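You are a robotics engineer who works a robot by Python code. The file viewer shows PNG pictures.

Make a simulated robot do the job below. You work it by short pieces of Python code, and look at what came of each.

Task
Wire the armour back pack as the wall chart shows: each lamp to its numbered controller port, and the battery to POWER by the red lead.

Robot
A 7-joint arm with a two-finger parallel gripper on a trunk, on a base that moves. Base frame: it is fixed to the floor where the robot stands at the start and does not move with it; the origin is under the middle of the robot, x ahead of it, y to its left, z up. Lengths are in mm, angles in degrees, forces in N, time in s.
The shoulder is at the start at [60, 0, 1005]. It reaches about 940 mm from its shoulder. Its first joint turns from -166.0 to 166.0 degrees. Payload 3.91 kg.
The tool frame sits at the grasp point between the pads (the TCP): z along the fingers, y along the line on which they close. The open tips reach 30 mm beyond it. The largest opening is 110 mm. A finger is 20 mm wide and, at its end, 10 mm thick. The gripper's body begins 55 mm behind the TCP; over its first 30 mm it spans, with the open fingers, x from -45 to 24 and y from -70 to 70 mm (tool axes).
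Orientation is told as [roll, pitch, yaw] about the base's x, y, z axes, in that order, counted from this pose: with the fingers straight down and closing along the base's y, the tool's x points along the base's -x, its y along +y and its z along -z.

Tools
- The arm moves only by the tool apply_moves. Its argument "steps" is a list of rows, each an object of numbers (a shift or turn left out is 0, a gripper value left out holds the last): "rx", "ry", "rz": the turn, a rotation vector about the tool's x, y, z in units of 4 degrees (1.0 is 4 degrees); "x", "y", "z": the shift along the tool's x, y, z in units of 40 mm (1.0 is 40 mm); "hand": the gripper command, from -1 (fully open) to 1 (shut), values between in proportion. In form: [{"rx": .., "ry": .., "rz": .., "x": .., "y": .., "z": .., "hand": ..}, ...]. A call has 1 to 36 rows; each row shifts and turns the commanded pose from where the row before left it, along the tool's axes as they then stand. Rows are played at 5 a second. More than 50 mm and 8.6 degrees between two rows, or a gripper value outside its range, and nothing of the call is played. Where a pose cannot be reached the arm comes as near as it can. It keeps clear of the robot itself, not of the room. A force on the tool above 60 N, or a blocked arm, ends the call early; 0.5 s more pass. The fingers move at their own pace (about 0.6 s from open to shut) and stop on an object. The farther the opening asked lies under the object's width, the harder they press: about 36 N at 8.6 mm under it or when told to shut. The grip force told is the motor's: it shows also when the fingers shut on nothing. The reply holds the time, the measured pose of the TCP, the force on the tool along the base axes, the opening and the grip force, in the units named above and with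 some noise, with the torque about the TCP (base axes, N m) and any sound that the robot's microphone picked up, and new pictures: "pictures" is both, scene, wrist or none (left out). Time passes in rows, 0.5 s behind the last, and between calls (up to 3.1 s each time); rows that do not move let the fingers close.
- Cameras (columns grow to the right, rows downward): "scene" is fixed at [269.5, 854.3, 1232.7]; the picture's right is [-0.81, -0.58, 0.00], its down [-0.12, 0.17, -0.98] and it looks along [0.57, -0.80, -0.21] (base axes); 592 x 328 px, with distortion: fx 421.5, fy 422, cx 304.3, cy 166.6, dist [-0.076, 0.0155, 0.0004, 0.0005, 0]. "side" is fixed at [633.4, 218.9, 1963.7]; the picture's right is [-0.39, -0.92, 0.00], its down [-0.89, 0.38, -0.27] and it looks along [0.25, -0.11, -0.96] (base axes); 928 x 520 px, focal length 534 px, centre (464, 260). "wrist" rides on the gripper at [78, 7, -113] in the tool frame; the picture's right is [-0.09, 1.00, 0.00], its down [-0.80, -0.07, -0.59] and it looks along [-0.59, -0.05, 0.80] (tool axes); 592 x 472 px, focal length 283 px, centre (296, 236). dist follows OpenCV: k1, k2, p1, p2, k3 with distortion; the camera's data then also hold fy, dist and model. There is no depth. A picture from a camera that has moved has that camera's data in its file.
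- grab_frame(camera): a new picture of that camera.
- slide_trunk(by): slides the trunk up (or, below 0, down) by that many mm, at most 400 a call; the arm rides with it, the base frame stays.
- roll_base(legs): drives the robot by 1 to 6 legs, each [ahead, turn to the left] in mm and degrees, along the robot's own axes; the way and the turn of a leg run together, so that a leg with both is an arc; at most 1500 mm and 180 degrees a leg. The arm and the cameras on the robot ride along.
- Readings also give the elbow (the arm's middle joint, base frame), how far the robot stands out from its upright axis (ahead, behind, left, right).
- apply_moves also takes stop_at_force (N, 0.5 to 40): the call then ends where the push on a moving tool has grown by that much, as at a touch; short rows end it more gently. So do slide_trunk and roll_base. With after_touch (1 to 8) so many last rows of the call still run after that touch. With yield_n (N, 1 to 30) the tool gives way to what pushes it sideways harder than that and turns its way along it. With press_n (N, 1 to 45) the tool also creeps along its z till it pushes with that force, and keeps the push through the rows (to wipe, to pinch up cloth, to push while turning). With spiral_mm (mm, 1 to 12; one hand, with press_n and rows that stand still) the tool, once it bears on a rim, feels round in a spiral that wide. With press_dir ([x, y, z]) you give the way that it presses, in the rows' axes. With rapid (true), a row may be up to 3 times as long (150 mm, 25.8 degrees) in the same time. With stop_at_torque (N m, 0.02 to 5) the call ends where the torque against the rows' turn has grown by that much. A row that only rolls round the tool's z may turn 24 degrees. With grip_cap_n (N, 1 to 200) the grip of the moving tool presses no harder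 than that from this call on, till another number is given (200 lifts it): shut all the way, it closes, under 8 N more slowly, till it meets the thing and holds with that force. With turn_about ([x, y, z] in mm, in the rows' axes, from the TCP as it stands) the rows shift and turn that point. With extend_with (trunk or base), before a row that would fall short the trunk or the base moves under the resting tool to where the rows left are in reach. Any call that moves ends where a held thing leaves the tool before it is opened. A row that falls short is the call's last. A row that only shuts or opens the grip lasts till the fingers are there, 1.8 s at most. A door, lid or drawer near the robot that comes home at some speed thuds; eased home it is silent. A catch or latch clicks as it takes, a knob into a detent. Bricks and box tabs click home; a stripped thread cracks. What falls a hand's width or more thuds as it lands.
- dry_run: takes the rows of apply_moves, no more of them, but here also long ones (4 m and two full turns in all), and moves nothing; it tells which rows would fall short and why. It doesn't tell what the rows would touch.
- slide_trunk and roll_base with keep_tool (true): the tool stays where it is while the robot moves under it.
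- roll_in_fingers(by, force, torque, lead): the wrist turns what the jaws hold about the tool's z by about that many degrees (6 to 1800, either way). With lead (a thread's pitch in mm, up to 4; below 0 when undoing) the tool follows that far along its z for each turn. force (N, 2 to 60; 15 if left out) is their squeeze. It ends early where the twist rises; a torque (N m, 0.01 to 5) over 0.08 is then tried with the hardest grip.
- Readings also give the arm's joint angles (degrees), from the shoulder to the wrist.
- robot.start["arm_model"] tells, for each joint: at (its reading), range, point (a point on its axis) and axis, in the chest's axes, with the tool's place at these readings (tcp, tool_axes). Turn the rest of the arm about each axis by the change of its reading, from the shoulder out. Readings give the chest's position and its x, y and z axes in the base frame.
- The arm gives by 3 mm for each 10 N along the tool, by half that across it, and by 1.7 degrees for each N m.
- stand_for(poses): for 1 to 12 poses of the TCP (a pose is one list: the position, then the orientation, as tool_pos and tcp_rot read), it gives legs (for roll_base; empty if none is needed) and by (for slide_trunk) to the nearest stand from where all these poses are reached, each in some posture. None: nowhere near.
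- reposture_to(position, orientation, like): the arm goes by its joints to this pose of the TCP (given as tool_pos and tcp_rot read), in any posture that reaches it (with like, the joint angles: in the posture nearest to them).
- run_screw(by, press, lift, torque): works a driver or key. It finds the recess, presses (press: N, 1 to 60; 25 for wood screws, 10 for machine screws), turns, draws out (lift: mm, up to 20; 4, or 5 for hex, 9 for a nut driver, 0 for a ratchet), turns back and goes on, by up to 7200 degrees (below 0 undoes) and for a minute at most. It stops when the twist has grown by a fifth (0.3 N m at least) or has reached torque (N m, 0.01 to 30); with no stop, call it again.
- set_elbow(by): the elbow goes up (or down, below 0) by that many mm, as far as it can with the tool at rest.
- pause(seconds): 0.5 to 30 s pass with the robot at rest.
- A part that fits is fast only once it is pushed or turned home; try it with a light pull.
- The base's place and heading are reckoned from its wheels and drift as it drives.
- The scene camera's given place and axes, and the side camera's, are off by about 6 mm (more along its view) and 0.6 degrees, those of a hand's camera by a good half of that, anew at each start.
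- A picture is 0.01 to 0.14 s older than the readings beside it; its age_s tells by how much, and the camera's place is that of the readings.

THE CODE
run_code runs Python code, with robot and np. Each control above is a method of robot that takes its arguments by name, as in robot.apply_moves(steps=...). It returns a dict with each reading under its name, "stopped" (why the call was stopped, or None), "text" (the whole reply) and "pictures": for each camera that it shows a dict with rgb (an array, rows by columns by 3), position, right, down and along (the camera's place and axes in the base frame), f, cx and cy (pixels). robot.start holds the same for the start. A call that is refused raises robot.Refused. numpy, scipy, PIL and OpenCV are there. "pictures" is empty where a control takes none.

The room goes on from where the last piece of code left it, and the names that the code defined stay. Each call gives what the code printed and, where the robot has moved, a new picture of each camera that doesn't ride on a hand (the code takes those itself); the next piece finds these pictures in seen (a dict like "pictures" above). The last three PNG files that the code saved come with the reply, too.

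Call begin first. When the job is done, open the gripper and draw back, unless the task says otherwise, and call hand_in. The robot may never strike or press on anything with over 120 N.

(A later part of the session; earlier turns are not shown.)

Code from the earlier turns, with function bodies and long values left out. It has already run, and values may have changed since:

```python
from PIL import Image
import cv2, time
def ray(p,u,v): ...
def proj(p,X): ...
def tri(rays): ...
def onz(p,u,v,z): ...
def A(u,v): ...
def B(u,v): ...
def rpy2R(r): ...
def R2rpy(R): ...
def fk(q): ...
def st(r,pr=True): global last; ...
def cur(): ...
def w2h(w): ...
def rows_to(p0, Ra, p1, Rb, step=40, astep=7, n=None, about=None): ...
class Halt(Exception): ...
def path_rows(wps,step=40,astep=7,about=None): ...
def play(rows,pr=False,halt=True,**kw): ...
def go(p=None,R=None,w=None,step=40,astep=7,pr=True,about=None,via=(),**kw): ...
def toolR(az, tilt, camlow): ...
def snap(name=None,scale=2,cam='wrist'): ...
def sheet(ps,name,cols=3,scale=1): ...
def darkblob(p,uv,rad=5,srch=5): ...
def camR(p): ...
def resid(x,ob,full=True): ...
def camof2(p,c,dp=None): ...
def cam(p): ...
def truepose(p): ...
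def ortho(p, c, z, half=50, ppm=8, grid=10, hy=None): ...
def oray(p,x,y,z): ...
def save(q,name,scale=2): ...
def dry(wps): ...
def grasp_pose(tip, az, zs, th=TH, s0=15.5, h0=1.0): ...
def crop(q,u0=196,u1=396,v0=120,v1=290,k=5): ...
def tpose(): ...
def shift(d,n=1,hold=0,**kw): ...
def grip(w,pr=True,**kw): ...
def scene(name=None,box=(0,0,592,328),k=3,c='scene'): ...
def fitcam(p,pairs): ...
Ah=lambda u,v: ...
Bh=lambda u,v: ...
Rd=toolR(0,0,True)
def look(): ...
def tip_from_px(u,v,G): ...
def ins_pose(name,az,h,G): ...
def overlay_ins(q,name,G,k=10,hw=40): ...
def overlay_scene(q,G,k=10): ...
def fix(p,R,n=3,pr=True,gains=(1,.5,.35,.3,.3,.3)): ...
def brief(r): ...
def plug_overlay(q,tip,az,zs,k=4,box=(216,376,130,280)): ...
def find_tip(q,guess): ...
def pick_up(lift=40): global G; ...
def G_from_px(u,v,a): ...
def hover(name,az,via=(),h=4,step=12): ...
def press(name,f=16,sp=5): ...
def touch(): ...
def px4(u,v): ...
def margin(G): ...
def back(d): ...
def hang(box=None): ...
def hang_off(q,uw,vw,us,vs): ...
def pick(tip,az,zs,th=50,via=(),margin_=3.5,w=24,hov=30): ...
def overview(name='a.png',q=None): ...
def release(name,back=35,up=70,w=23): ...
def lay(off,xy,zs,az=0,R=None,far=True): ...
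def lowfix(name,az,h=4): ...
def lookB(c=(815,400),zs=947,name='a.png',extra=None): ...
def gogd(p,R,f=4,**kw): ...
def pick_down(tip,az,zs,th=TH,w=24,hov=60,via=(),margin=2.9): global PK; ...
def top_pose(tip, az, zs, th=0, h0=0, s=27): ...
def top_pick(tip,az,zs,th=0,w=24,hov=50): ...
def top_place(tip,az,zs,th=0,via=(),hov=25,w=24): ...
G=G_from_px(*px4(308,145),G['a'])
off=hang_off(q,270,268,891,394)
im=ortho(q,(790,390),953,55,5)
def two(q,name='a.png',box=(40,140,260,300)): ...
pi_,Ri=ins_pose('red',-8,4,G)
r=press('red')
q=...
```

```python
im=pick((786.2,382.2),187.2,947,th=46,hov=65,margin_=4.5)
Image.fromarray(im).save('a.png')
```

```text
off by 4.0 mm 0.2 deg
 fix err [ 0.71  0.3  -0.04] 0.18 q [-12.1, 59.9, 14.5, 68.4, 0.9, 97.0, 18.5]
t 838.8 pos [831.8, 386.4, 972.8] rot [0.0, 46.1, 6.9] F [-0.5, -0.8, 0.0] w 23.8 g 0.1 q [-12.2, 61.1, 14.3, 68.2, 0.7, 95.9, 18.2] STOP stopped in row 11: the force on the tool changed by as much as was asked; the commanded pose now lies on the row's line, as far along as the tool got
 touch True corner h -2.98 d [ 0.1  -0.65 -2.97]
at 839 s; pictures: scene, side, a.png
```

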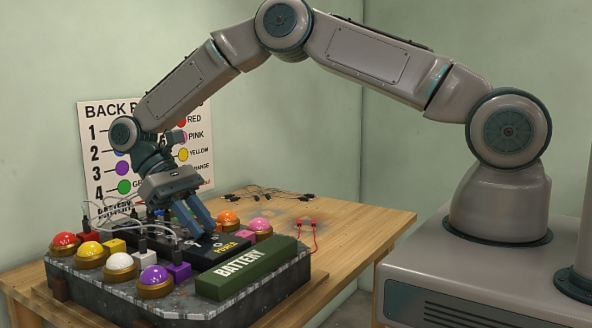

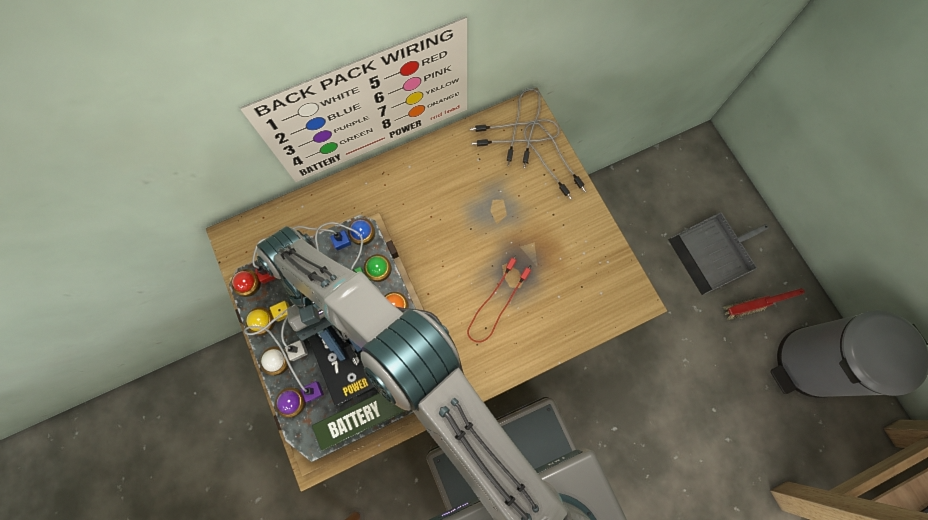

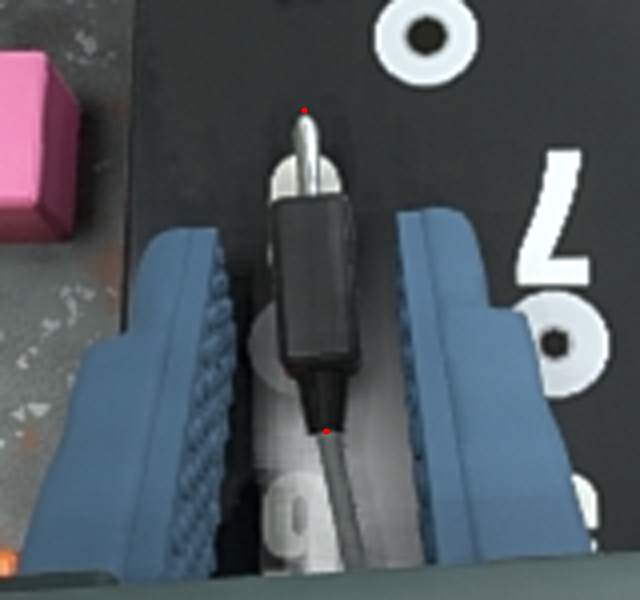

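```python
ims=pick_up(25);Image.fromarray(ims[1]).save('b.png')
G=G_from_px(*px4(306,114),G['a']);print(margin(G))
gogd([880,420,1090],toolR(10,0,True),via=[([850,400,1060],toolR(187,35,False))],step=10,astep=4)
pi_,Ri=ins_pose('p5',25,35,G);gogd(pi_,Ri,step=8,astep=4)
pi_,Ri=ins_pose('p5',25,4,G);gogd(pi_,Ri,step=5);q=fix(pi_,Ri)
sheet([overlay_ins(q,'p5',G,6),overlay_scene(q,G,6)],'a.png',2)
```

```text
t 839.9 pos [831.3, 386.2, 972.8] rot [0.0, 46.0, 6.9] F [-1.0, 1.2, 0.5] w 10.7 g 35.9 q [-12.1, 61.0, 14.3, 68.5, 0.7, 95.7, 18.2]  
{'tip': array([18.11,  1.1 , 45.83]), 'a': array([0.7 , 0.  , 0.72])} [291.4  157.13] w 10.7
5.538737293154355
  off by 3.2 mm 0.3 deg
 fix err [-0.39  0.95  1.62] 0.42 q [-47.2, 32.4, -24.0, 128.5, -18.2, -23.8, 27.8]
 tip-hole [-0.51  0.97  5.58]
at 855 s; pictures: scene, side, b.png, a.png
```

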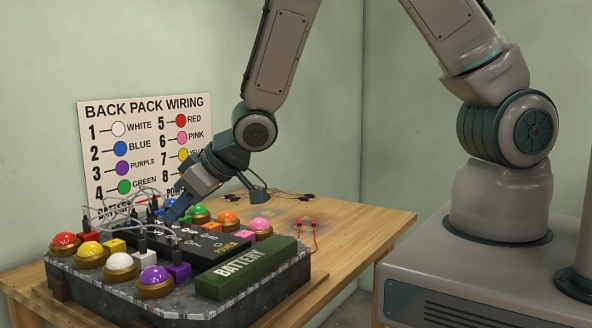

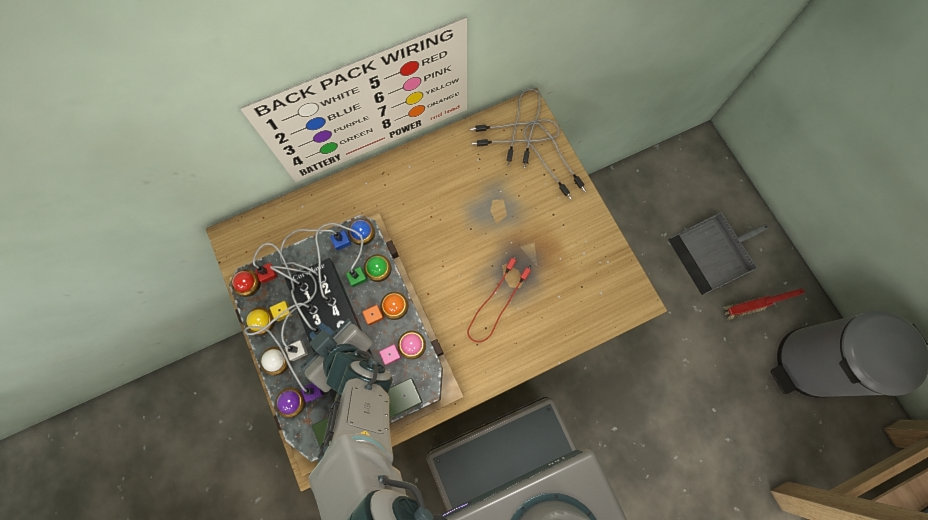

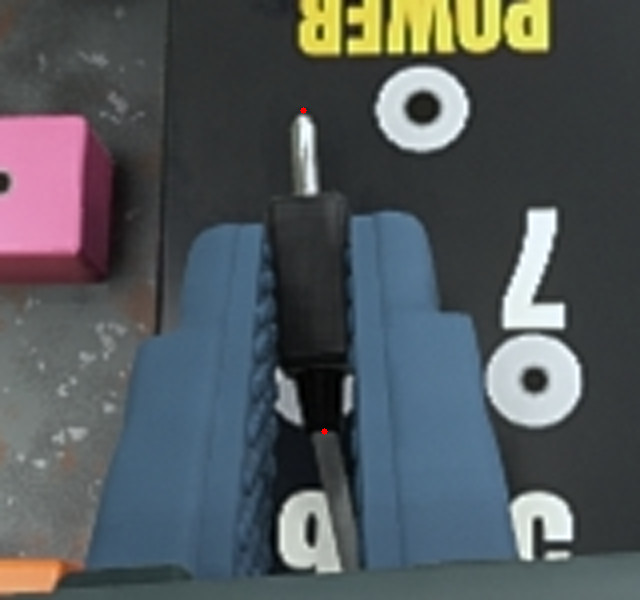

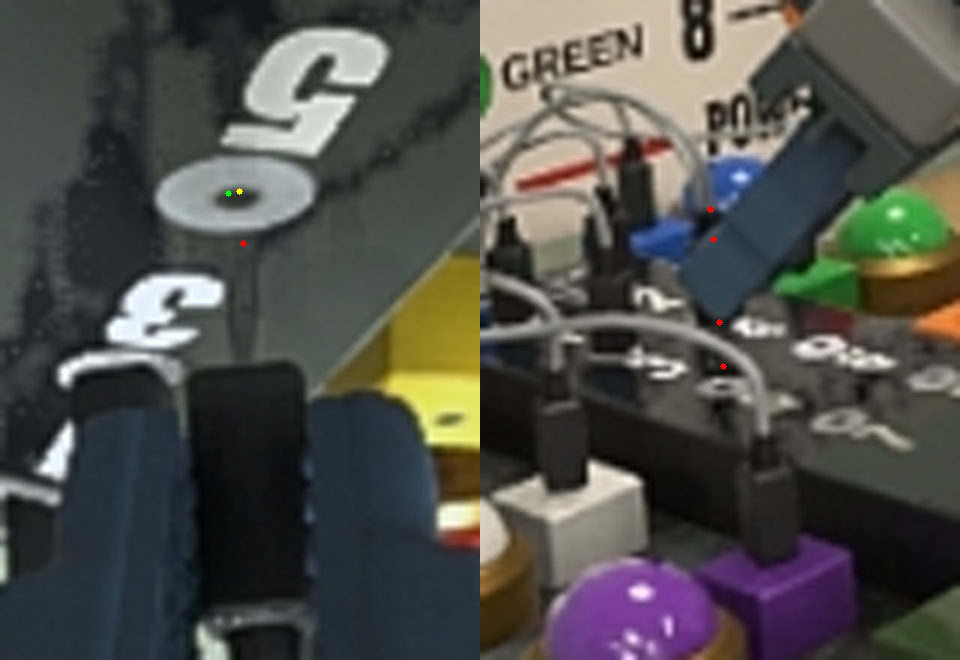

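```python
r=press('p5')
if 'snap' in r['text']:
    q=release('p5',up=90);Image.fromarray(crop(q,196,396,90,250,3)).save('b.png')
    gogd([920,420,1190],Rd,w=110);overview('a.png')
```

```text
t 858.7 pos [844.6, 413.0, 977.4] rot [-0.2, -47.3, 25.0] F [-1.9, -1.0, 3.9] w 10.7 g 36.2 q [-49.1, 37.0, -25.7, 129.9, -13.3, -32.4, 25.3] STOP stopped in row 10: it sank and bears again, or is held from two sides; the commanded pose is now the measured one
['force: [-1.9, -1.0, 3.9]', 'mean force: [0.02, -0.34, 5.5]', 'torque: [-0.07, -0.01, -0.02]', 'gripper_width: 10.7', 'grip_force: 36.2', 'the tool went since the first touch: [-1.9, -0.4, -10.0]', 'heard: snap', 'stopped in row 10: it sank and bears again, or is held from two sides; the commanded pose is now the measured one']
 tip-hole [ -0.9    1.24 -15.02]
 pull [-1.3, -0.7, 3.7] [-1.8, -2.1, -7.4] [  1.    0.6 -15.4] []
at 876 s; pictures: scene, side, b.png, a.png
```

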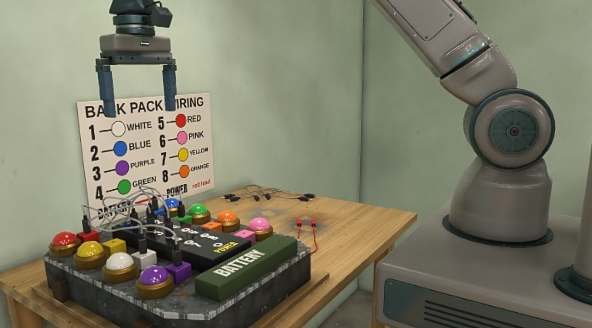

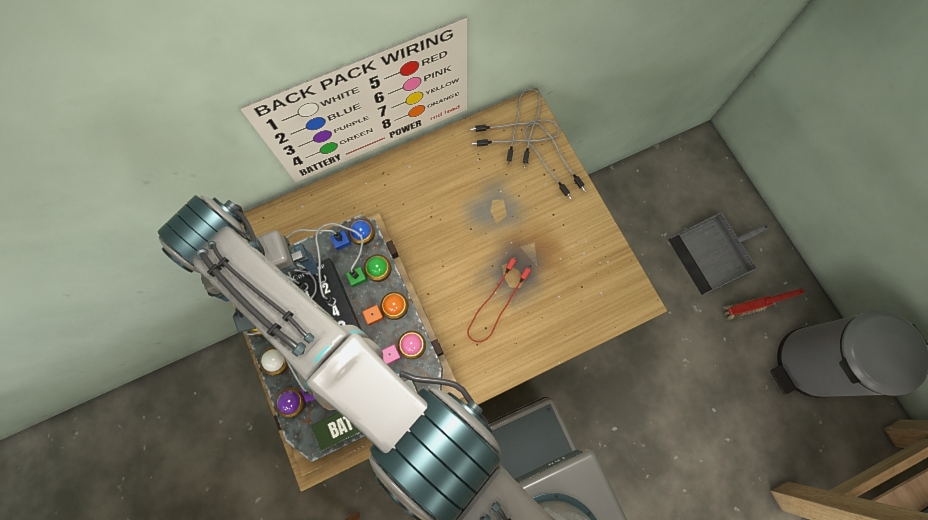

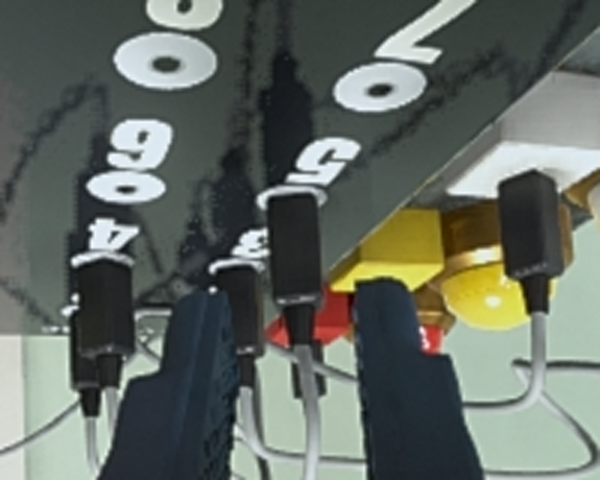

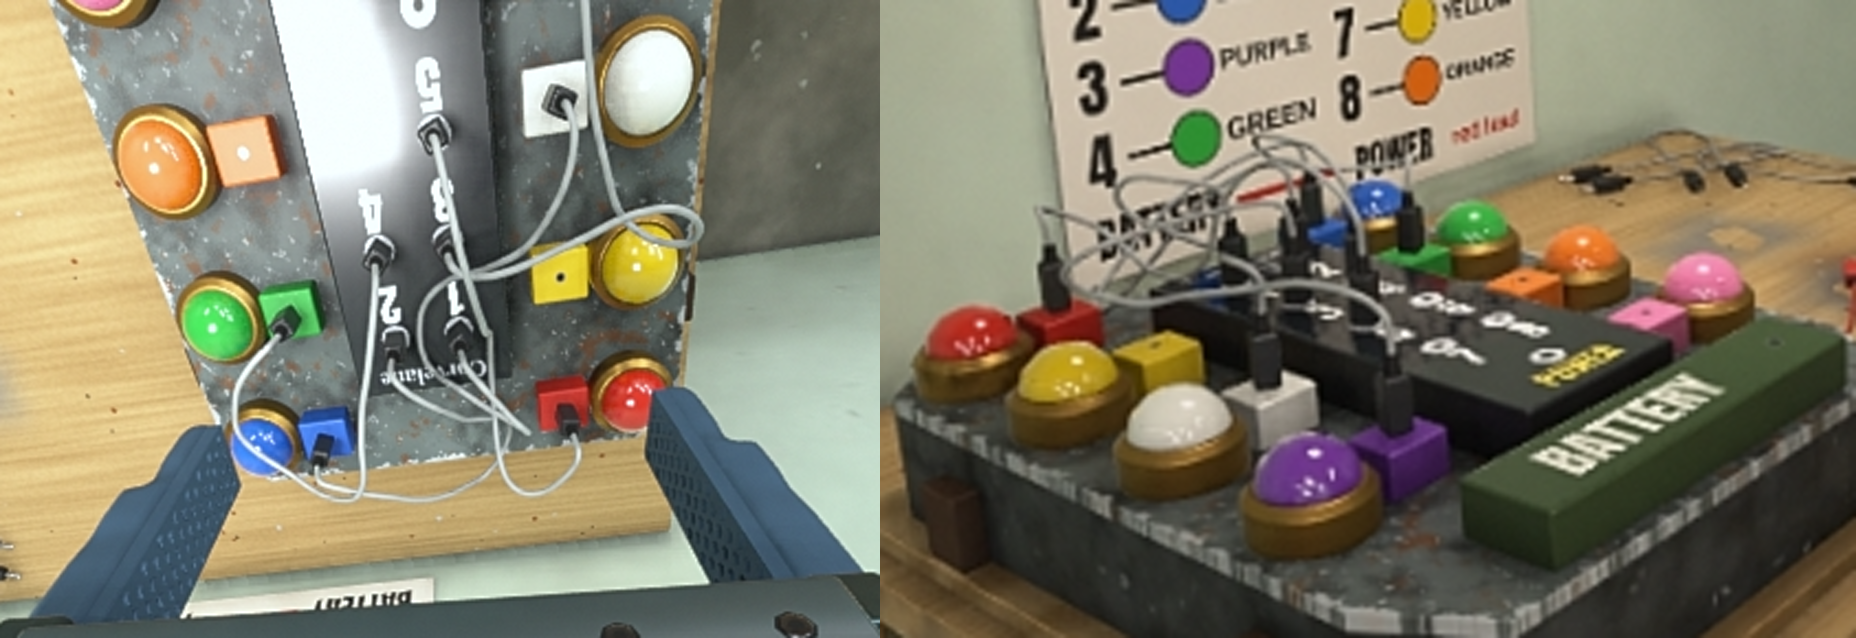

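```python
go([980,0,1130],toolR(-20,10,True),w=24)
im=top_pick((1089.7,-69.3),148,840,th=-22,hov=60)
go(cur()[0]+[0,0,30],None,step=10,pr=False);q=snap()
sheet([im,crop(q,216,376,110,260,4)],'a.png',2)
```

```text
t 878.8 pos [979.2, -0.8, 1129.7] rot [0.4, -9.8, -19.9] F [-0.4, 0.3, 0.5] w 24.2 g 0.1 q [15.6, 36.5, -2.2, 76.3, 1.2, 57.4, 3.1]  
  off by 5.2 mm 0.5 deg
 fix err [-0.12  1.03 -0.3 ] 0.4 q [15.9, 73.4, -7.7, 47.3, 1.9, 38.5, 15.1]
t 887.4 pos [1102.1, -78.7, 872.0] rot [-0.2, -21.8, -31.9] F [-0.4, 0.3, 2.0] w 24.2 g 0.0 q [15.9, 74.9, -7.6, 46.8, 1.9, 37.5, 15.2] STOP stopped in row 11: the force on the tool changed by as much as was asked; the commanded pose now lies on the row's line, as far along as the tool got
 d [-1.8 -1.1  1.9]
t 888.4 pos [1102.0, -78.3, 872.1] rot [-0.4, -22.2, -31.8] F [-0.7, 0.3, 1.7] w 10.8 g 35.6 q [15.6, 74.6, -7.9, 47.5, 1.8, 36.7, 15.5]
at 890 s; pictures: scene, side, a.png
```

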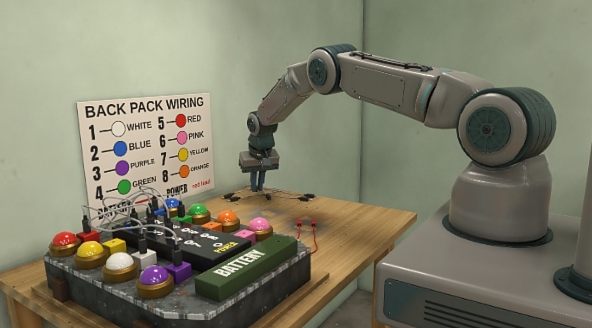

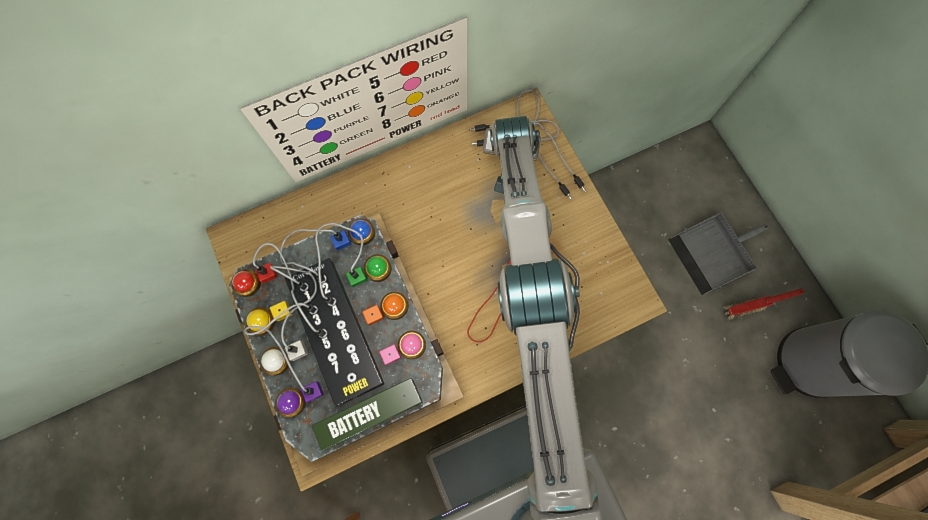

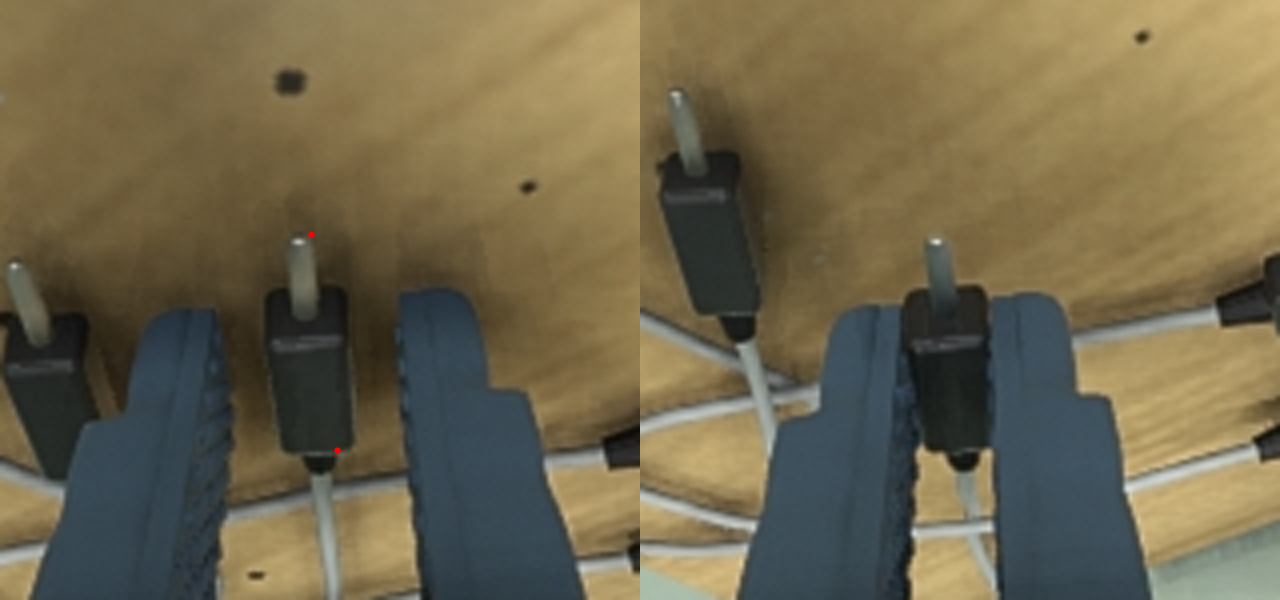

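```python
p,R=cur()
gogd([1010,-30,905],R,step=8,f=3)
ims=[scene(None,(440,60,620,240),3.3,'side')[0]]
gogd([930,-20,905],toolR(-20,22,True),step=8,f=3)
q=snap();ims.append(scene(None,(440,60,620,240),3.3,'side')[0]);ims.append(cv2.resize(scene(None,(220,150,340,250),5)[0],(594,594)))
sheet(ims,'a.png',3)
```

```text
at 899 s; pictures: scene, side, a.png
```

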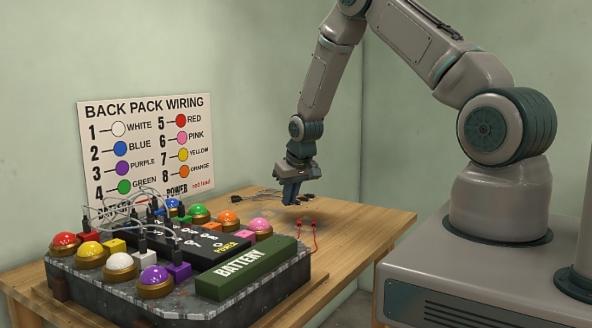

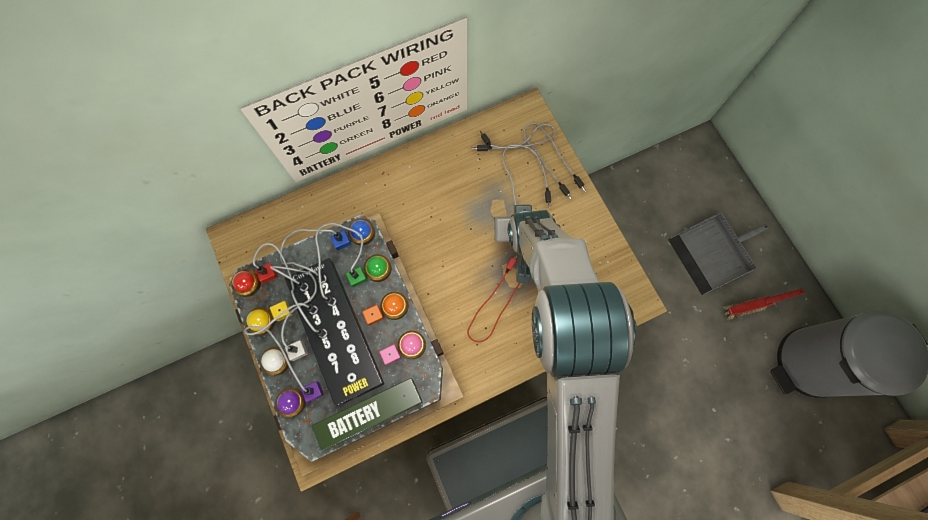

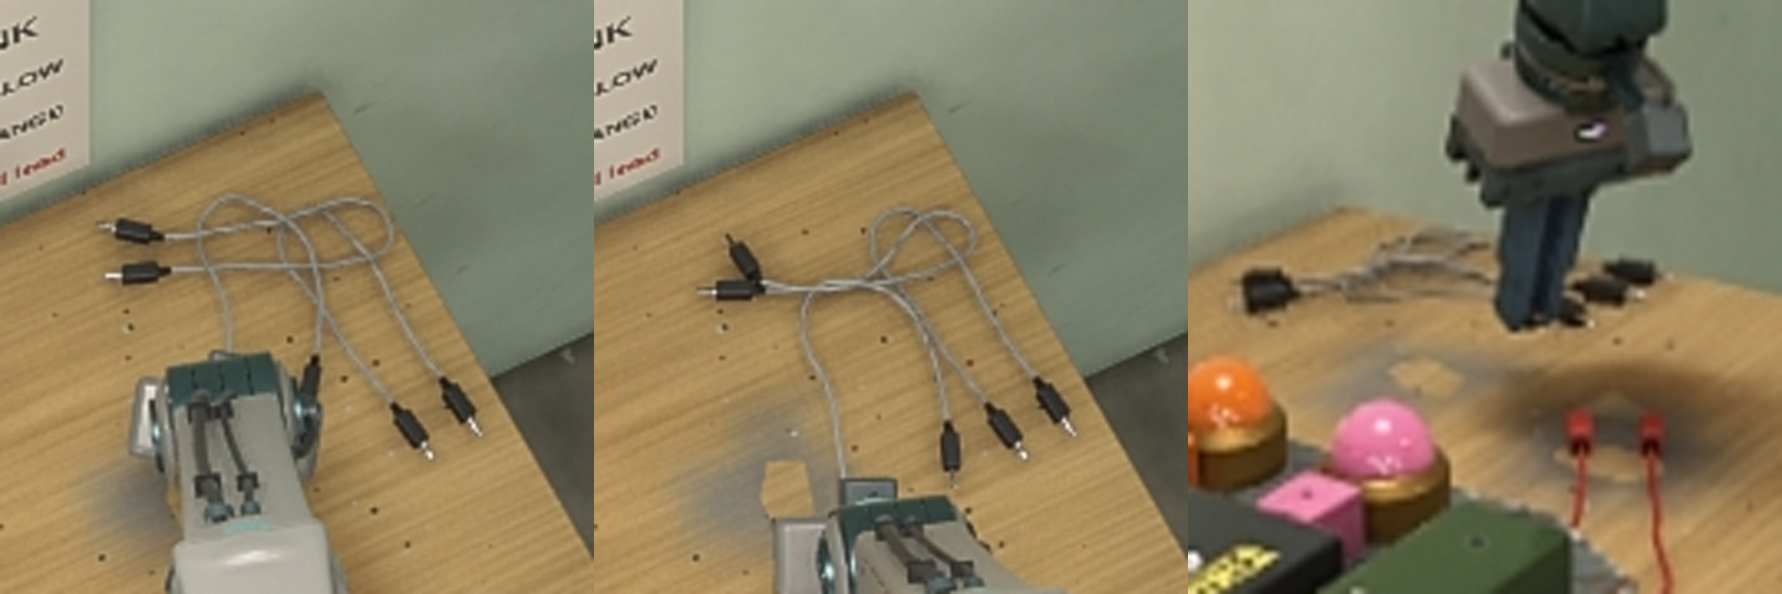

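```python
top_place((925,-15),165,840,th=-22,hov=20,w=60)
go([1060,-90,1000],toolR(-20,15,True),w=110);qa=snap()
go([1100,-90,950],toolR(-20,25,True));qb=snap()
sheet([ortho(qa,(1095,-115),843,105,4.2,20,110),ortho(qb,(1095,-115),843,105,4.2,20,110)],'a.png',2)
```

```text
t 901.8 pos [939.9, -19.0, 872.1] rot [-0.1, -21.9, -14.7] F [1.2, -0.1, 0.6] w 10.8 g 36.5 q [22.9, 52.1, 3.2, 100.0, -5.8, 6.2, 0.2] STOP stopped in row 5: the force on the tool changed by as much as was asked; the commanded pose now lies on the row's line, as far along as the tool got
t 902.7 pos [939.2, -18.2, 871.5] rot [-0.1, -21.9, -14.7] F [-0.9, 0.0, 0.9] w 60.2 g 0.1 q [22.7, 52.0, 3.1, 100.0, -5.8, 6.2, 0.3]  
t 905.9 pos [1059.3, -90.3, 999.1] rot [0.3, -14.9, -20.4] F [0.3, 1.0, -0.2] w 109.8 g 0.0 q [24.0, 59.5, 3.7, 55.4, -3.4, 50.3, 0.7]  
t 906.9 pos [1101.7, -88.7, 951.0] rot [0.0, -24.6, -20.1] F [-0.1, -0.9, 0.2] w 109.8 g 0.1 q [21.9, 65.3, 2.5, 53.4, -4.0, 36.7, 2.7]
at 907 s; pictures: scene, side, a.png
```

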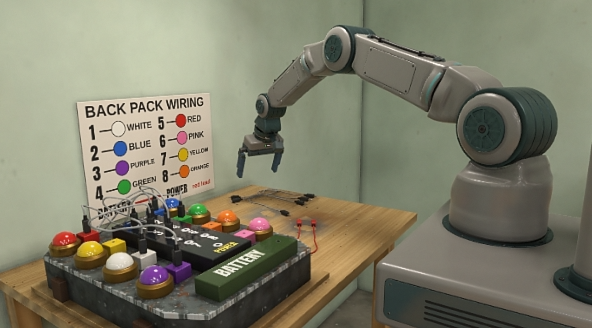

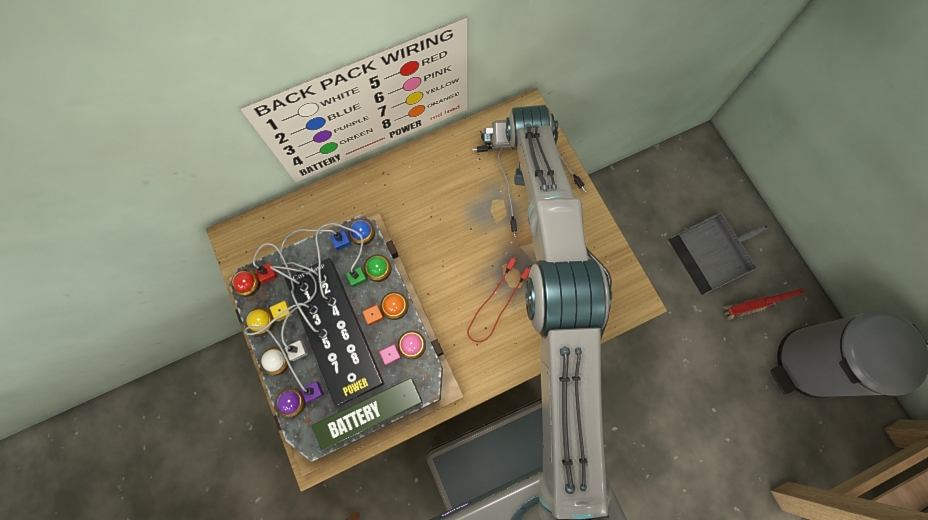

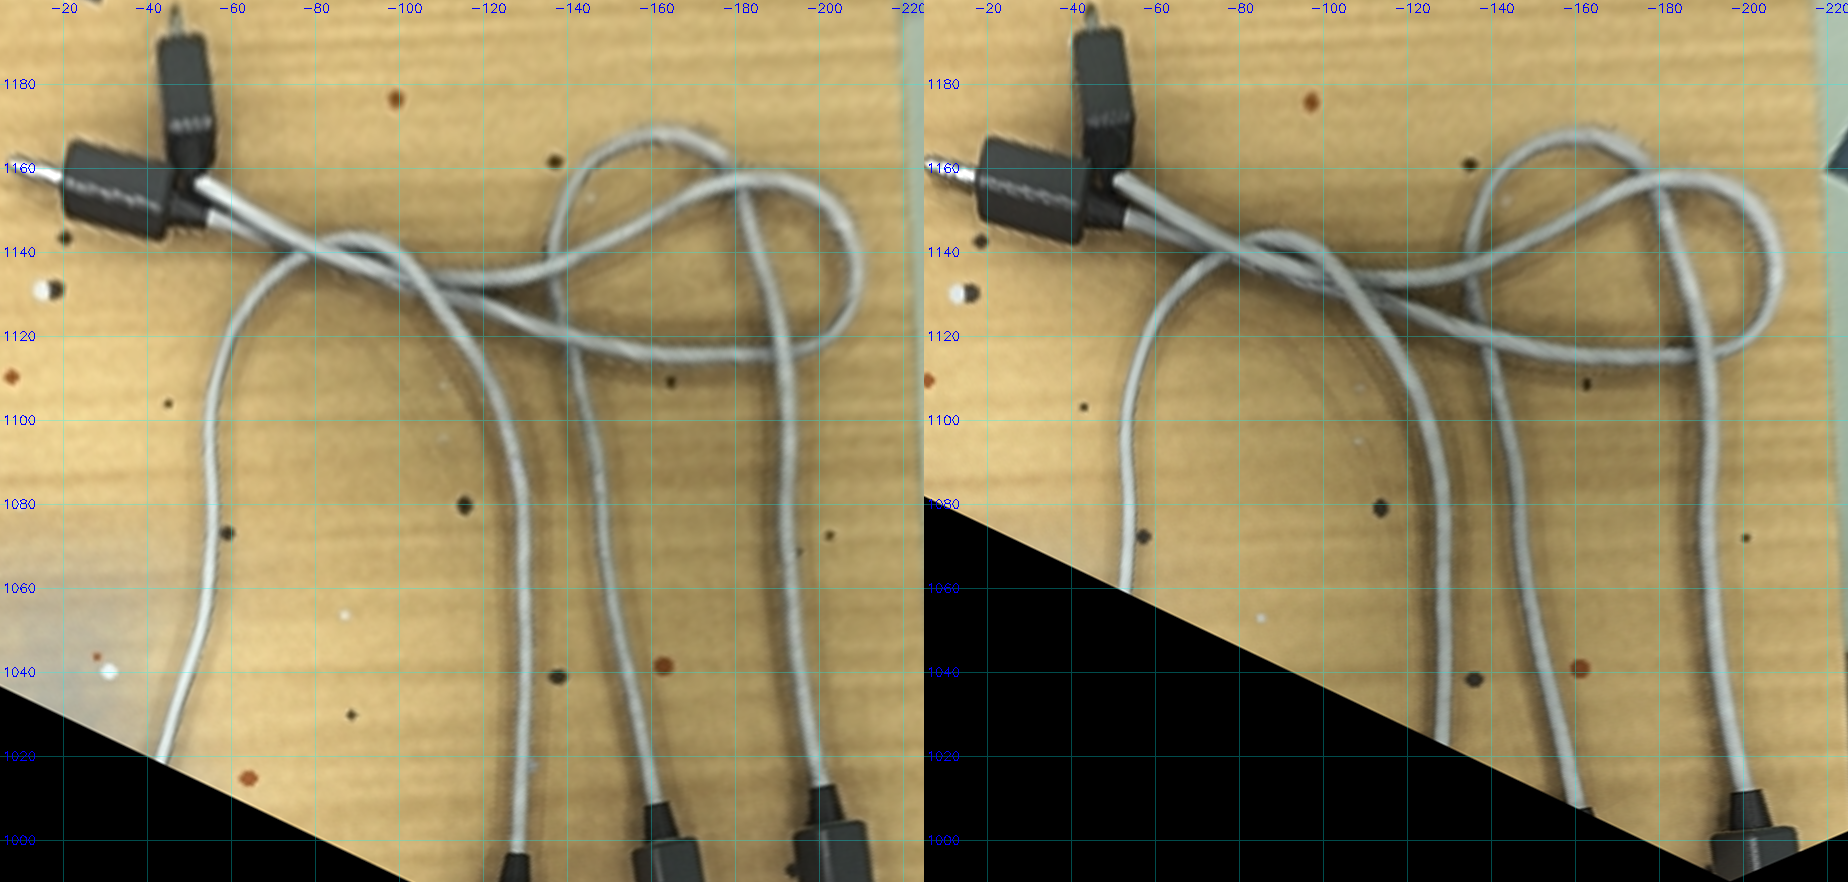

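```python
go([975,-70,990],toolR(-10,0,True));qa=snap()
Image.fromarray(ortho(qa,(960,-90),846,55,7,10,100)).save('a.png')
```

```text
t 908.6 pos [973.6, -70.5, 990.5] rot [-0.5, -0.5, -10.1] F [-0.4, 0.1, 0.4] w 109.8 g 0.0 q [26.1, 53.1, 5.3, 68.7, -5.4, 57.9, -8.9]
at 909 s; pictures: scene, side, a.png
```

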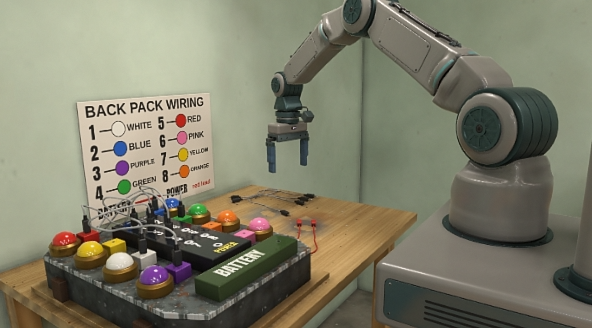

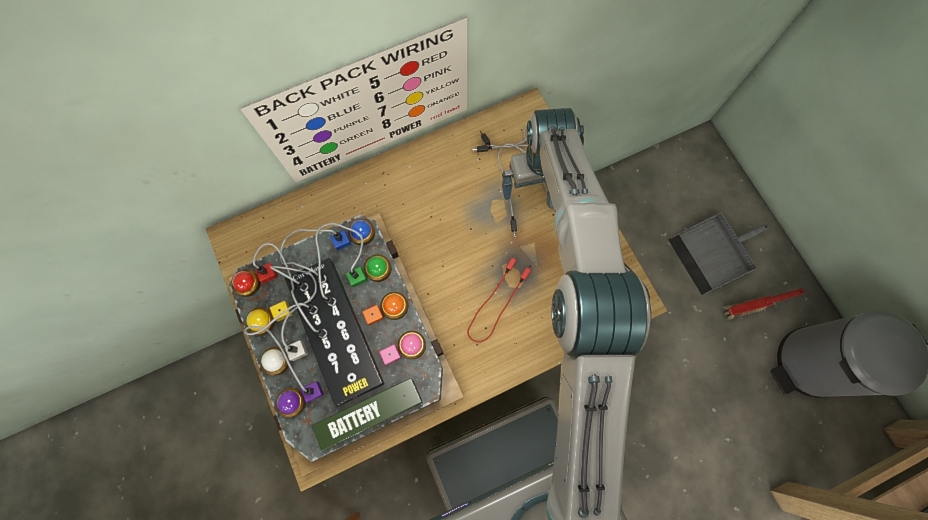

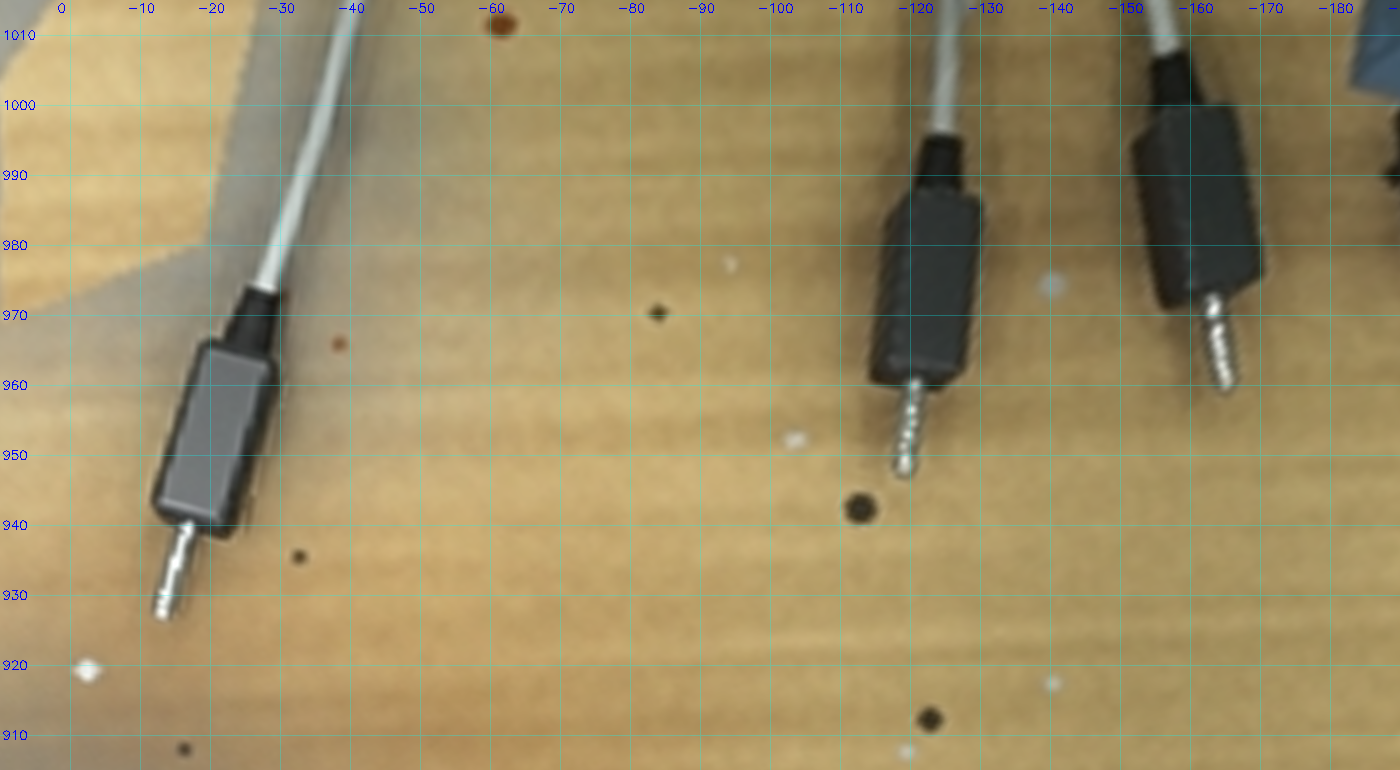

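```python
im=top_pick((926.5,-12.9),162,840,th=0,hov=50)
go(cur()[0]+[0,0,20],None,step=10,pr=False)
ims=[]
for p,az in [((930,80,892),-40),((880,150,892),-42)]:
    gogd(p,toolR(az,0,True),step=8,f=3);ims.append(scene(None,(420,80,620,280),3,'side')[0])
ims.append(cv2.resize(scene(None,(220,150,340,250),5)[0],(600,600)))
sheet(ims,'a.png',3)
```

```text
fix err [ 0.57  0.75 -0.48] 0.24 q [21.5, 57.9, 2.7, 78.9, -3.5, 43.3, 1.7]
t 916.2 pos [952.0, -22.1, 870.0] rot [0.0, 0.0, -18.1] F [-0.2, -0.4, 0.8] w 24.2 g 0.0 q [21.5, 59.5, 2.7, 78.4, -3.5, 42.2, 1.7] STOP stopped in row 11: the force on the tool changed by as much as was asked; the commanded pose now lies on the row's line, as far along as the tool got
 d [ 0.  -0.9  0.8]
t 917.2 pos [952.1, -22.0, 870.0] rot [0.0, 0.0, -18.1] F [-0.1, 0.1, 1.3] w 10.7 g 35.5 q [21.5, 59.5, 2.7, 78.4, -3.5, 42.2, 1.7]
at 927 s; pictures: scene, side, a.png
```

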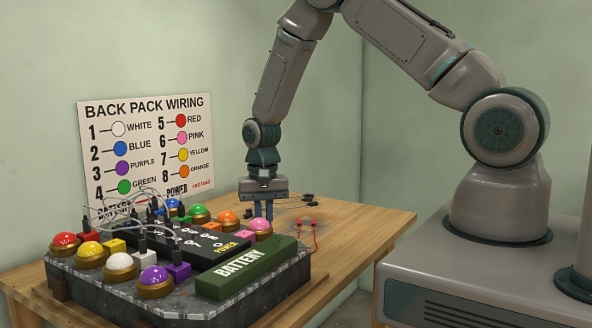

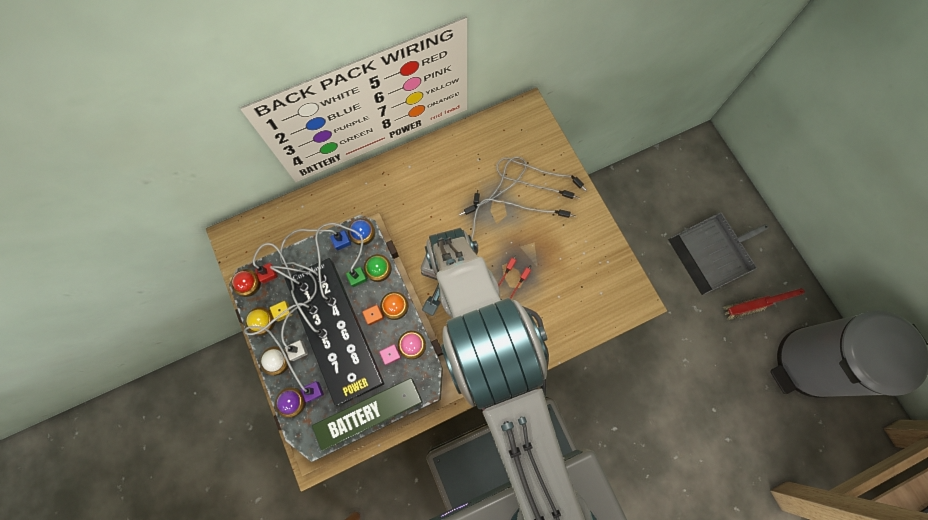

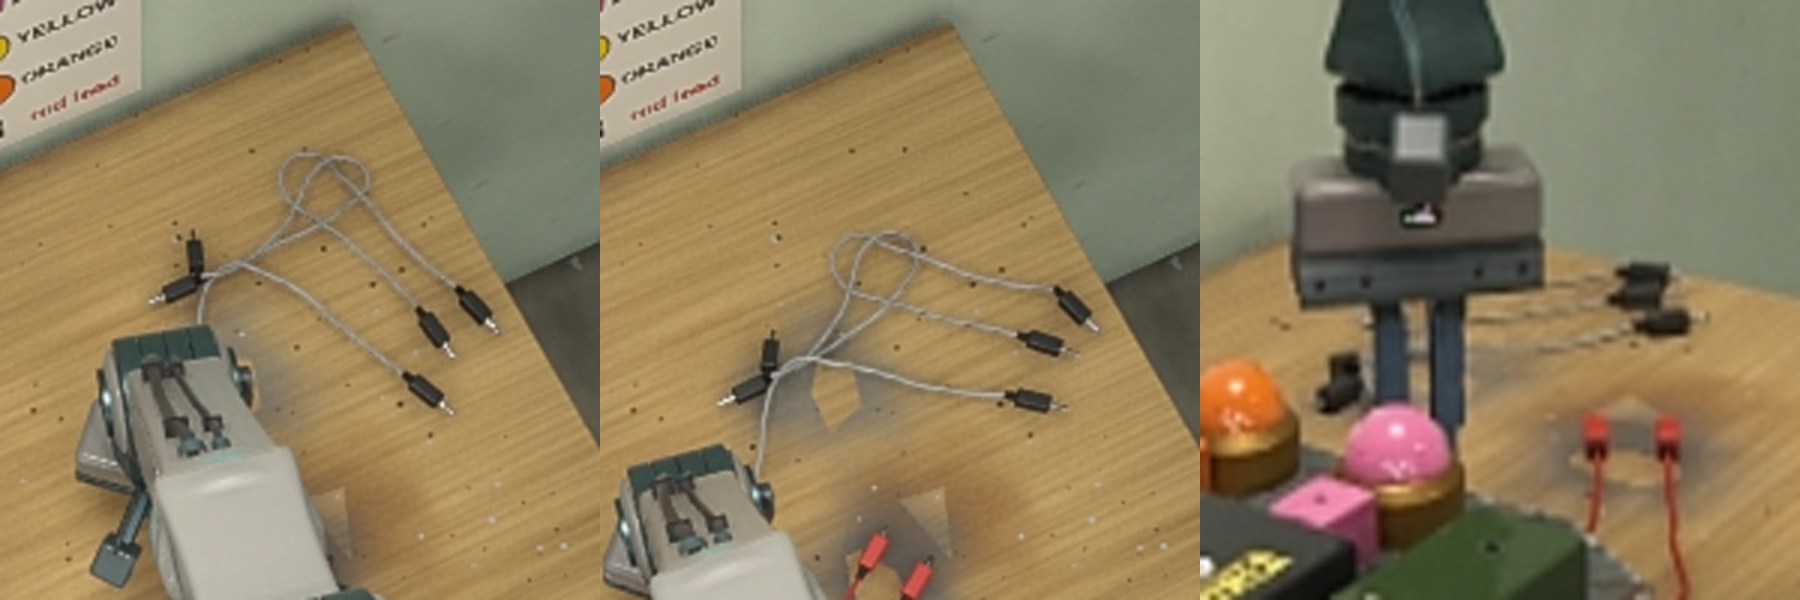

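```python
top_place((845,172),143,840,th=0,hov=15,w=60)
go([1000,10,1000],toolR(-10,5,True),w=110);qa=snap()
go([1030,-110,1020],toolR(-20,5,True));qb=snap()
sheet([ortho(qa,(1000,30),844,70,6.5,10,70),ortho(qb,(1020,-105),844,110,6.5*70/110,20,110)],'a.png',2)
```

```text
off by 3.4 mm 0.0 deg
t 929.8 pos [867.1, 153.7, 870.0] rot [0.0, 0.0, -37.0] F [-0.2, 1.0, 1.9] w 10.7 g 35.7 q [1.4, 48.0, -2.5, 106.7, 4.4, 25.4, 31.0] STOP stopped in row 5: the force on the tool changed by as much as was asked; the commanded pose now lies on the row's line, as far along as the tool got
t 930.5 pos [867.2, 153.7, 870.0] rot [0.0, 0.0, -37.0] F [-0.5, -0.1, -0.7] w 60.1 g 0.0 q [1.4, 48.0, -2.5, 106.6, 4.4, 25.4, 31.0]  
t 934.3 pos [997.8, 9.7, 1002.1] rot [0.3, -5.1, -10.0] F [-0.2, 0.0, -0.9] w 110.1 g 0.0 q [18.2, 49.4, 3.7, 74.1, -2.7, 51.5, -3.3]  
  off by 3.1 mm 0.3 deg
t 936.0 pos [1030.5, -109.8, 1019.0] rot [-0.1, -4.9, -19.7] F [0.0, -0.6, 0.1] w 110.1 g 0.0 q [25.0, 61.7, 1.1, 46.4, -0.8, 67.0, -3.4]
at 936 s; pictures: scene, side, a.png
```

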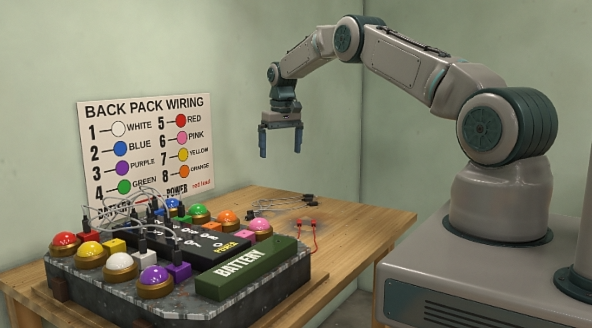

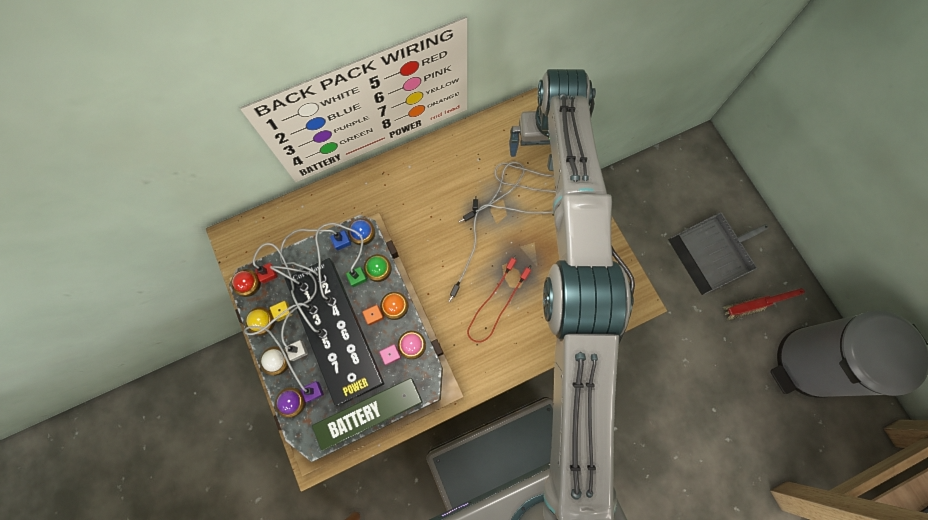

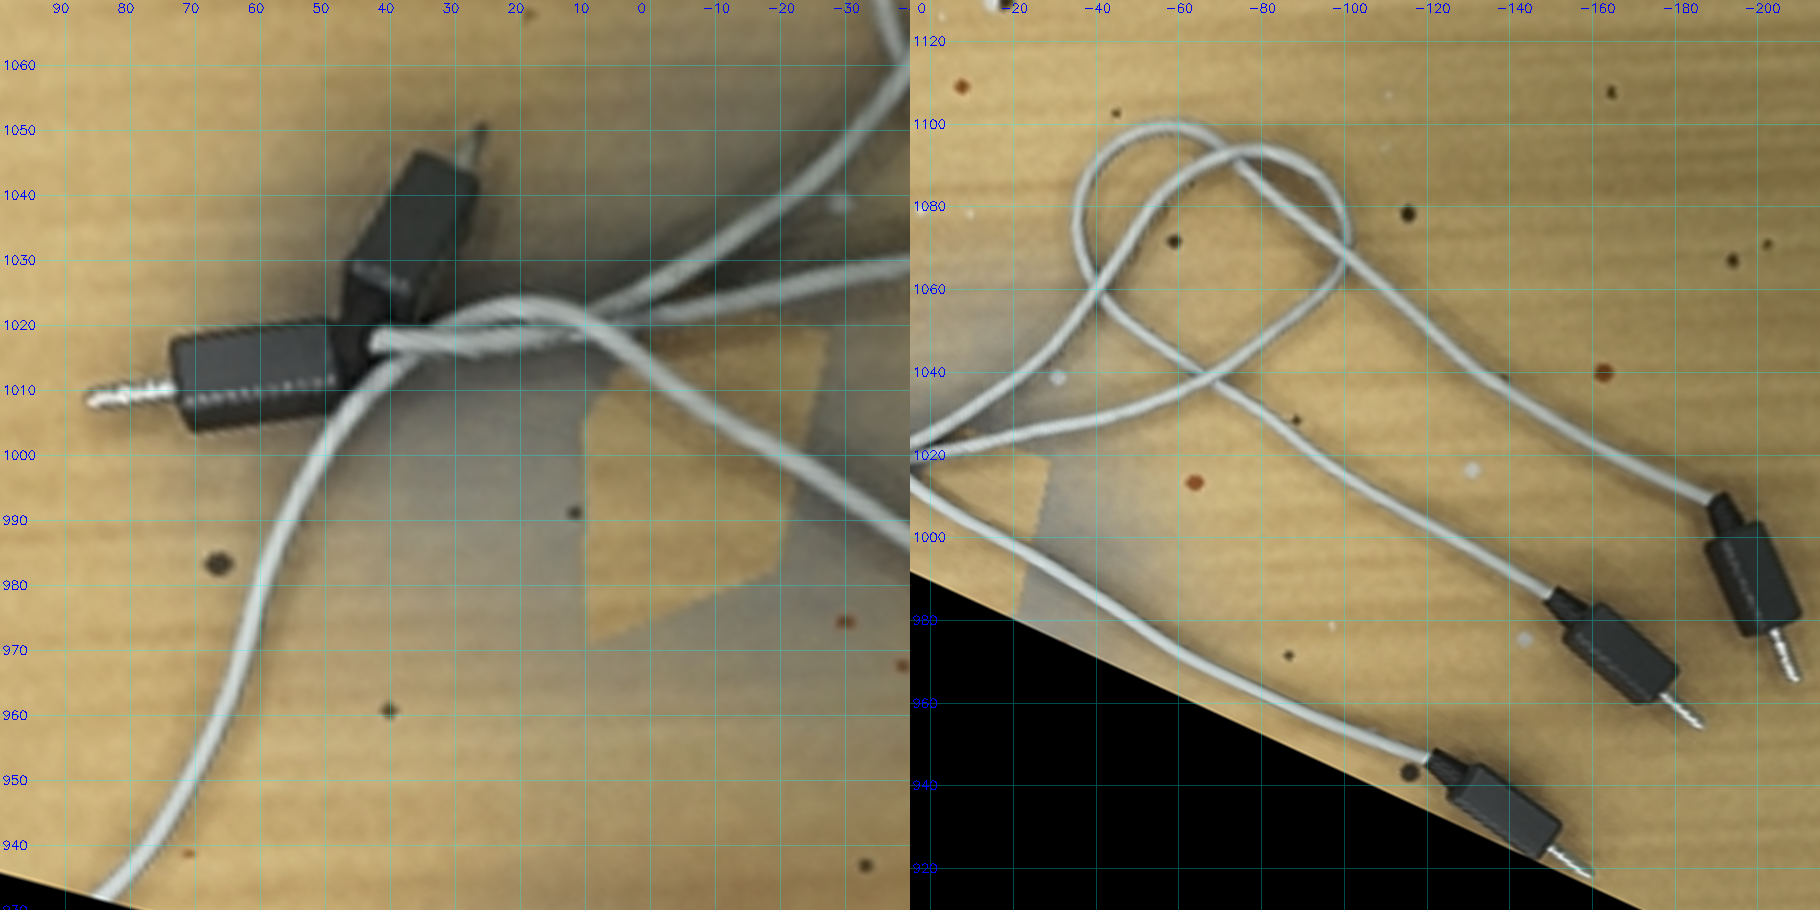

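```python
go([1075,20,935],toolR(-29,0,True),w=70);qc=snap()
go([1030,50,930],toolR(40,10,True));qd=snap()
sheet([ortho(x,(1030,35),846,35,12,10,35) for x in (qc,qd)],'a.png',2)
```

```text
t 937.8 pos [1076.8, 19.8, 937.1] rot [0.0, -0.1, -29.3] F [0.0, 0.2, -0.4] w 69.8 g 0.1 q [13.2, 73.3, -0.9, 35.9, 0.9, 70.6, 16.7]  
t 940.4 pos [1028.4, 49.6, 929.2] rot [-0.3, -10.0, 40.4] F [-0.2, -0.6, -0.2] w 69.8 g 0.1 q [23.7, 59.6, 17.4, 69.5, -9.6, 46.4, -48.5]
at 941 s; pictures: scene, side, a.png
```

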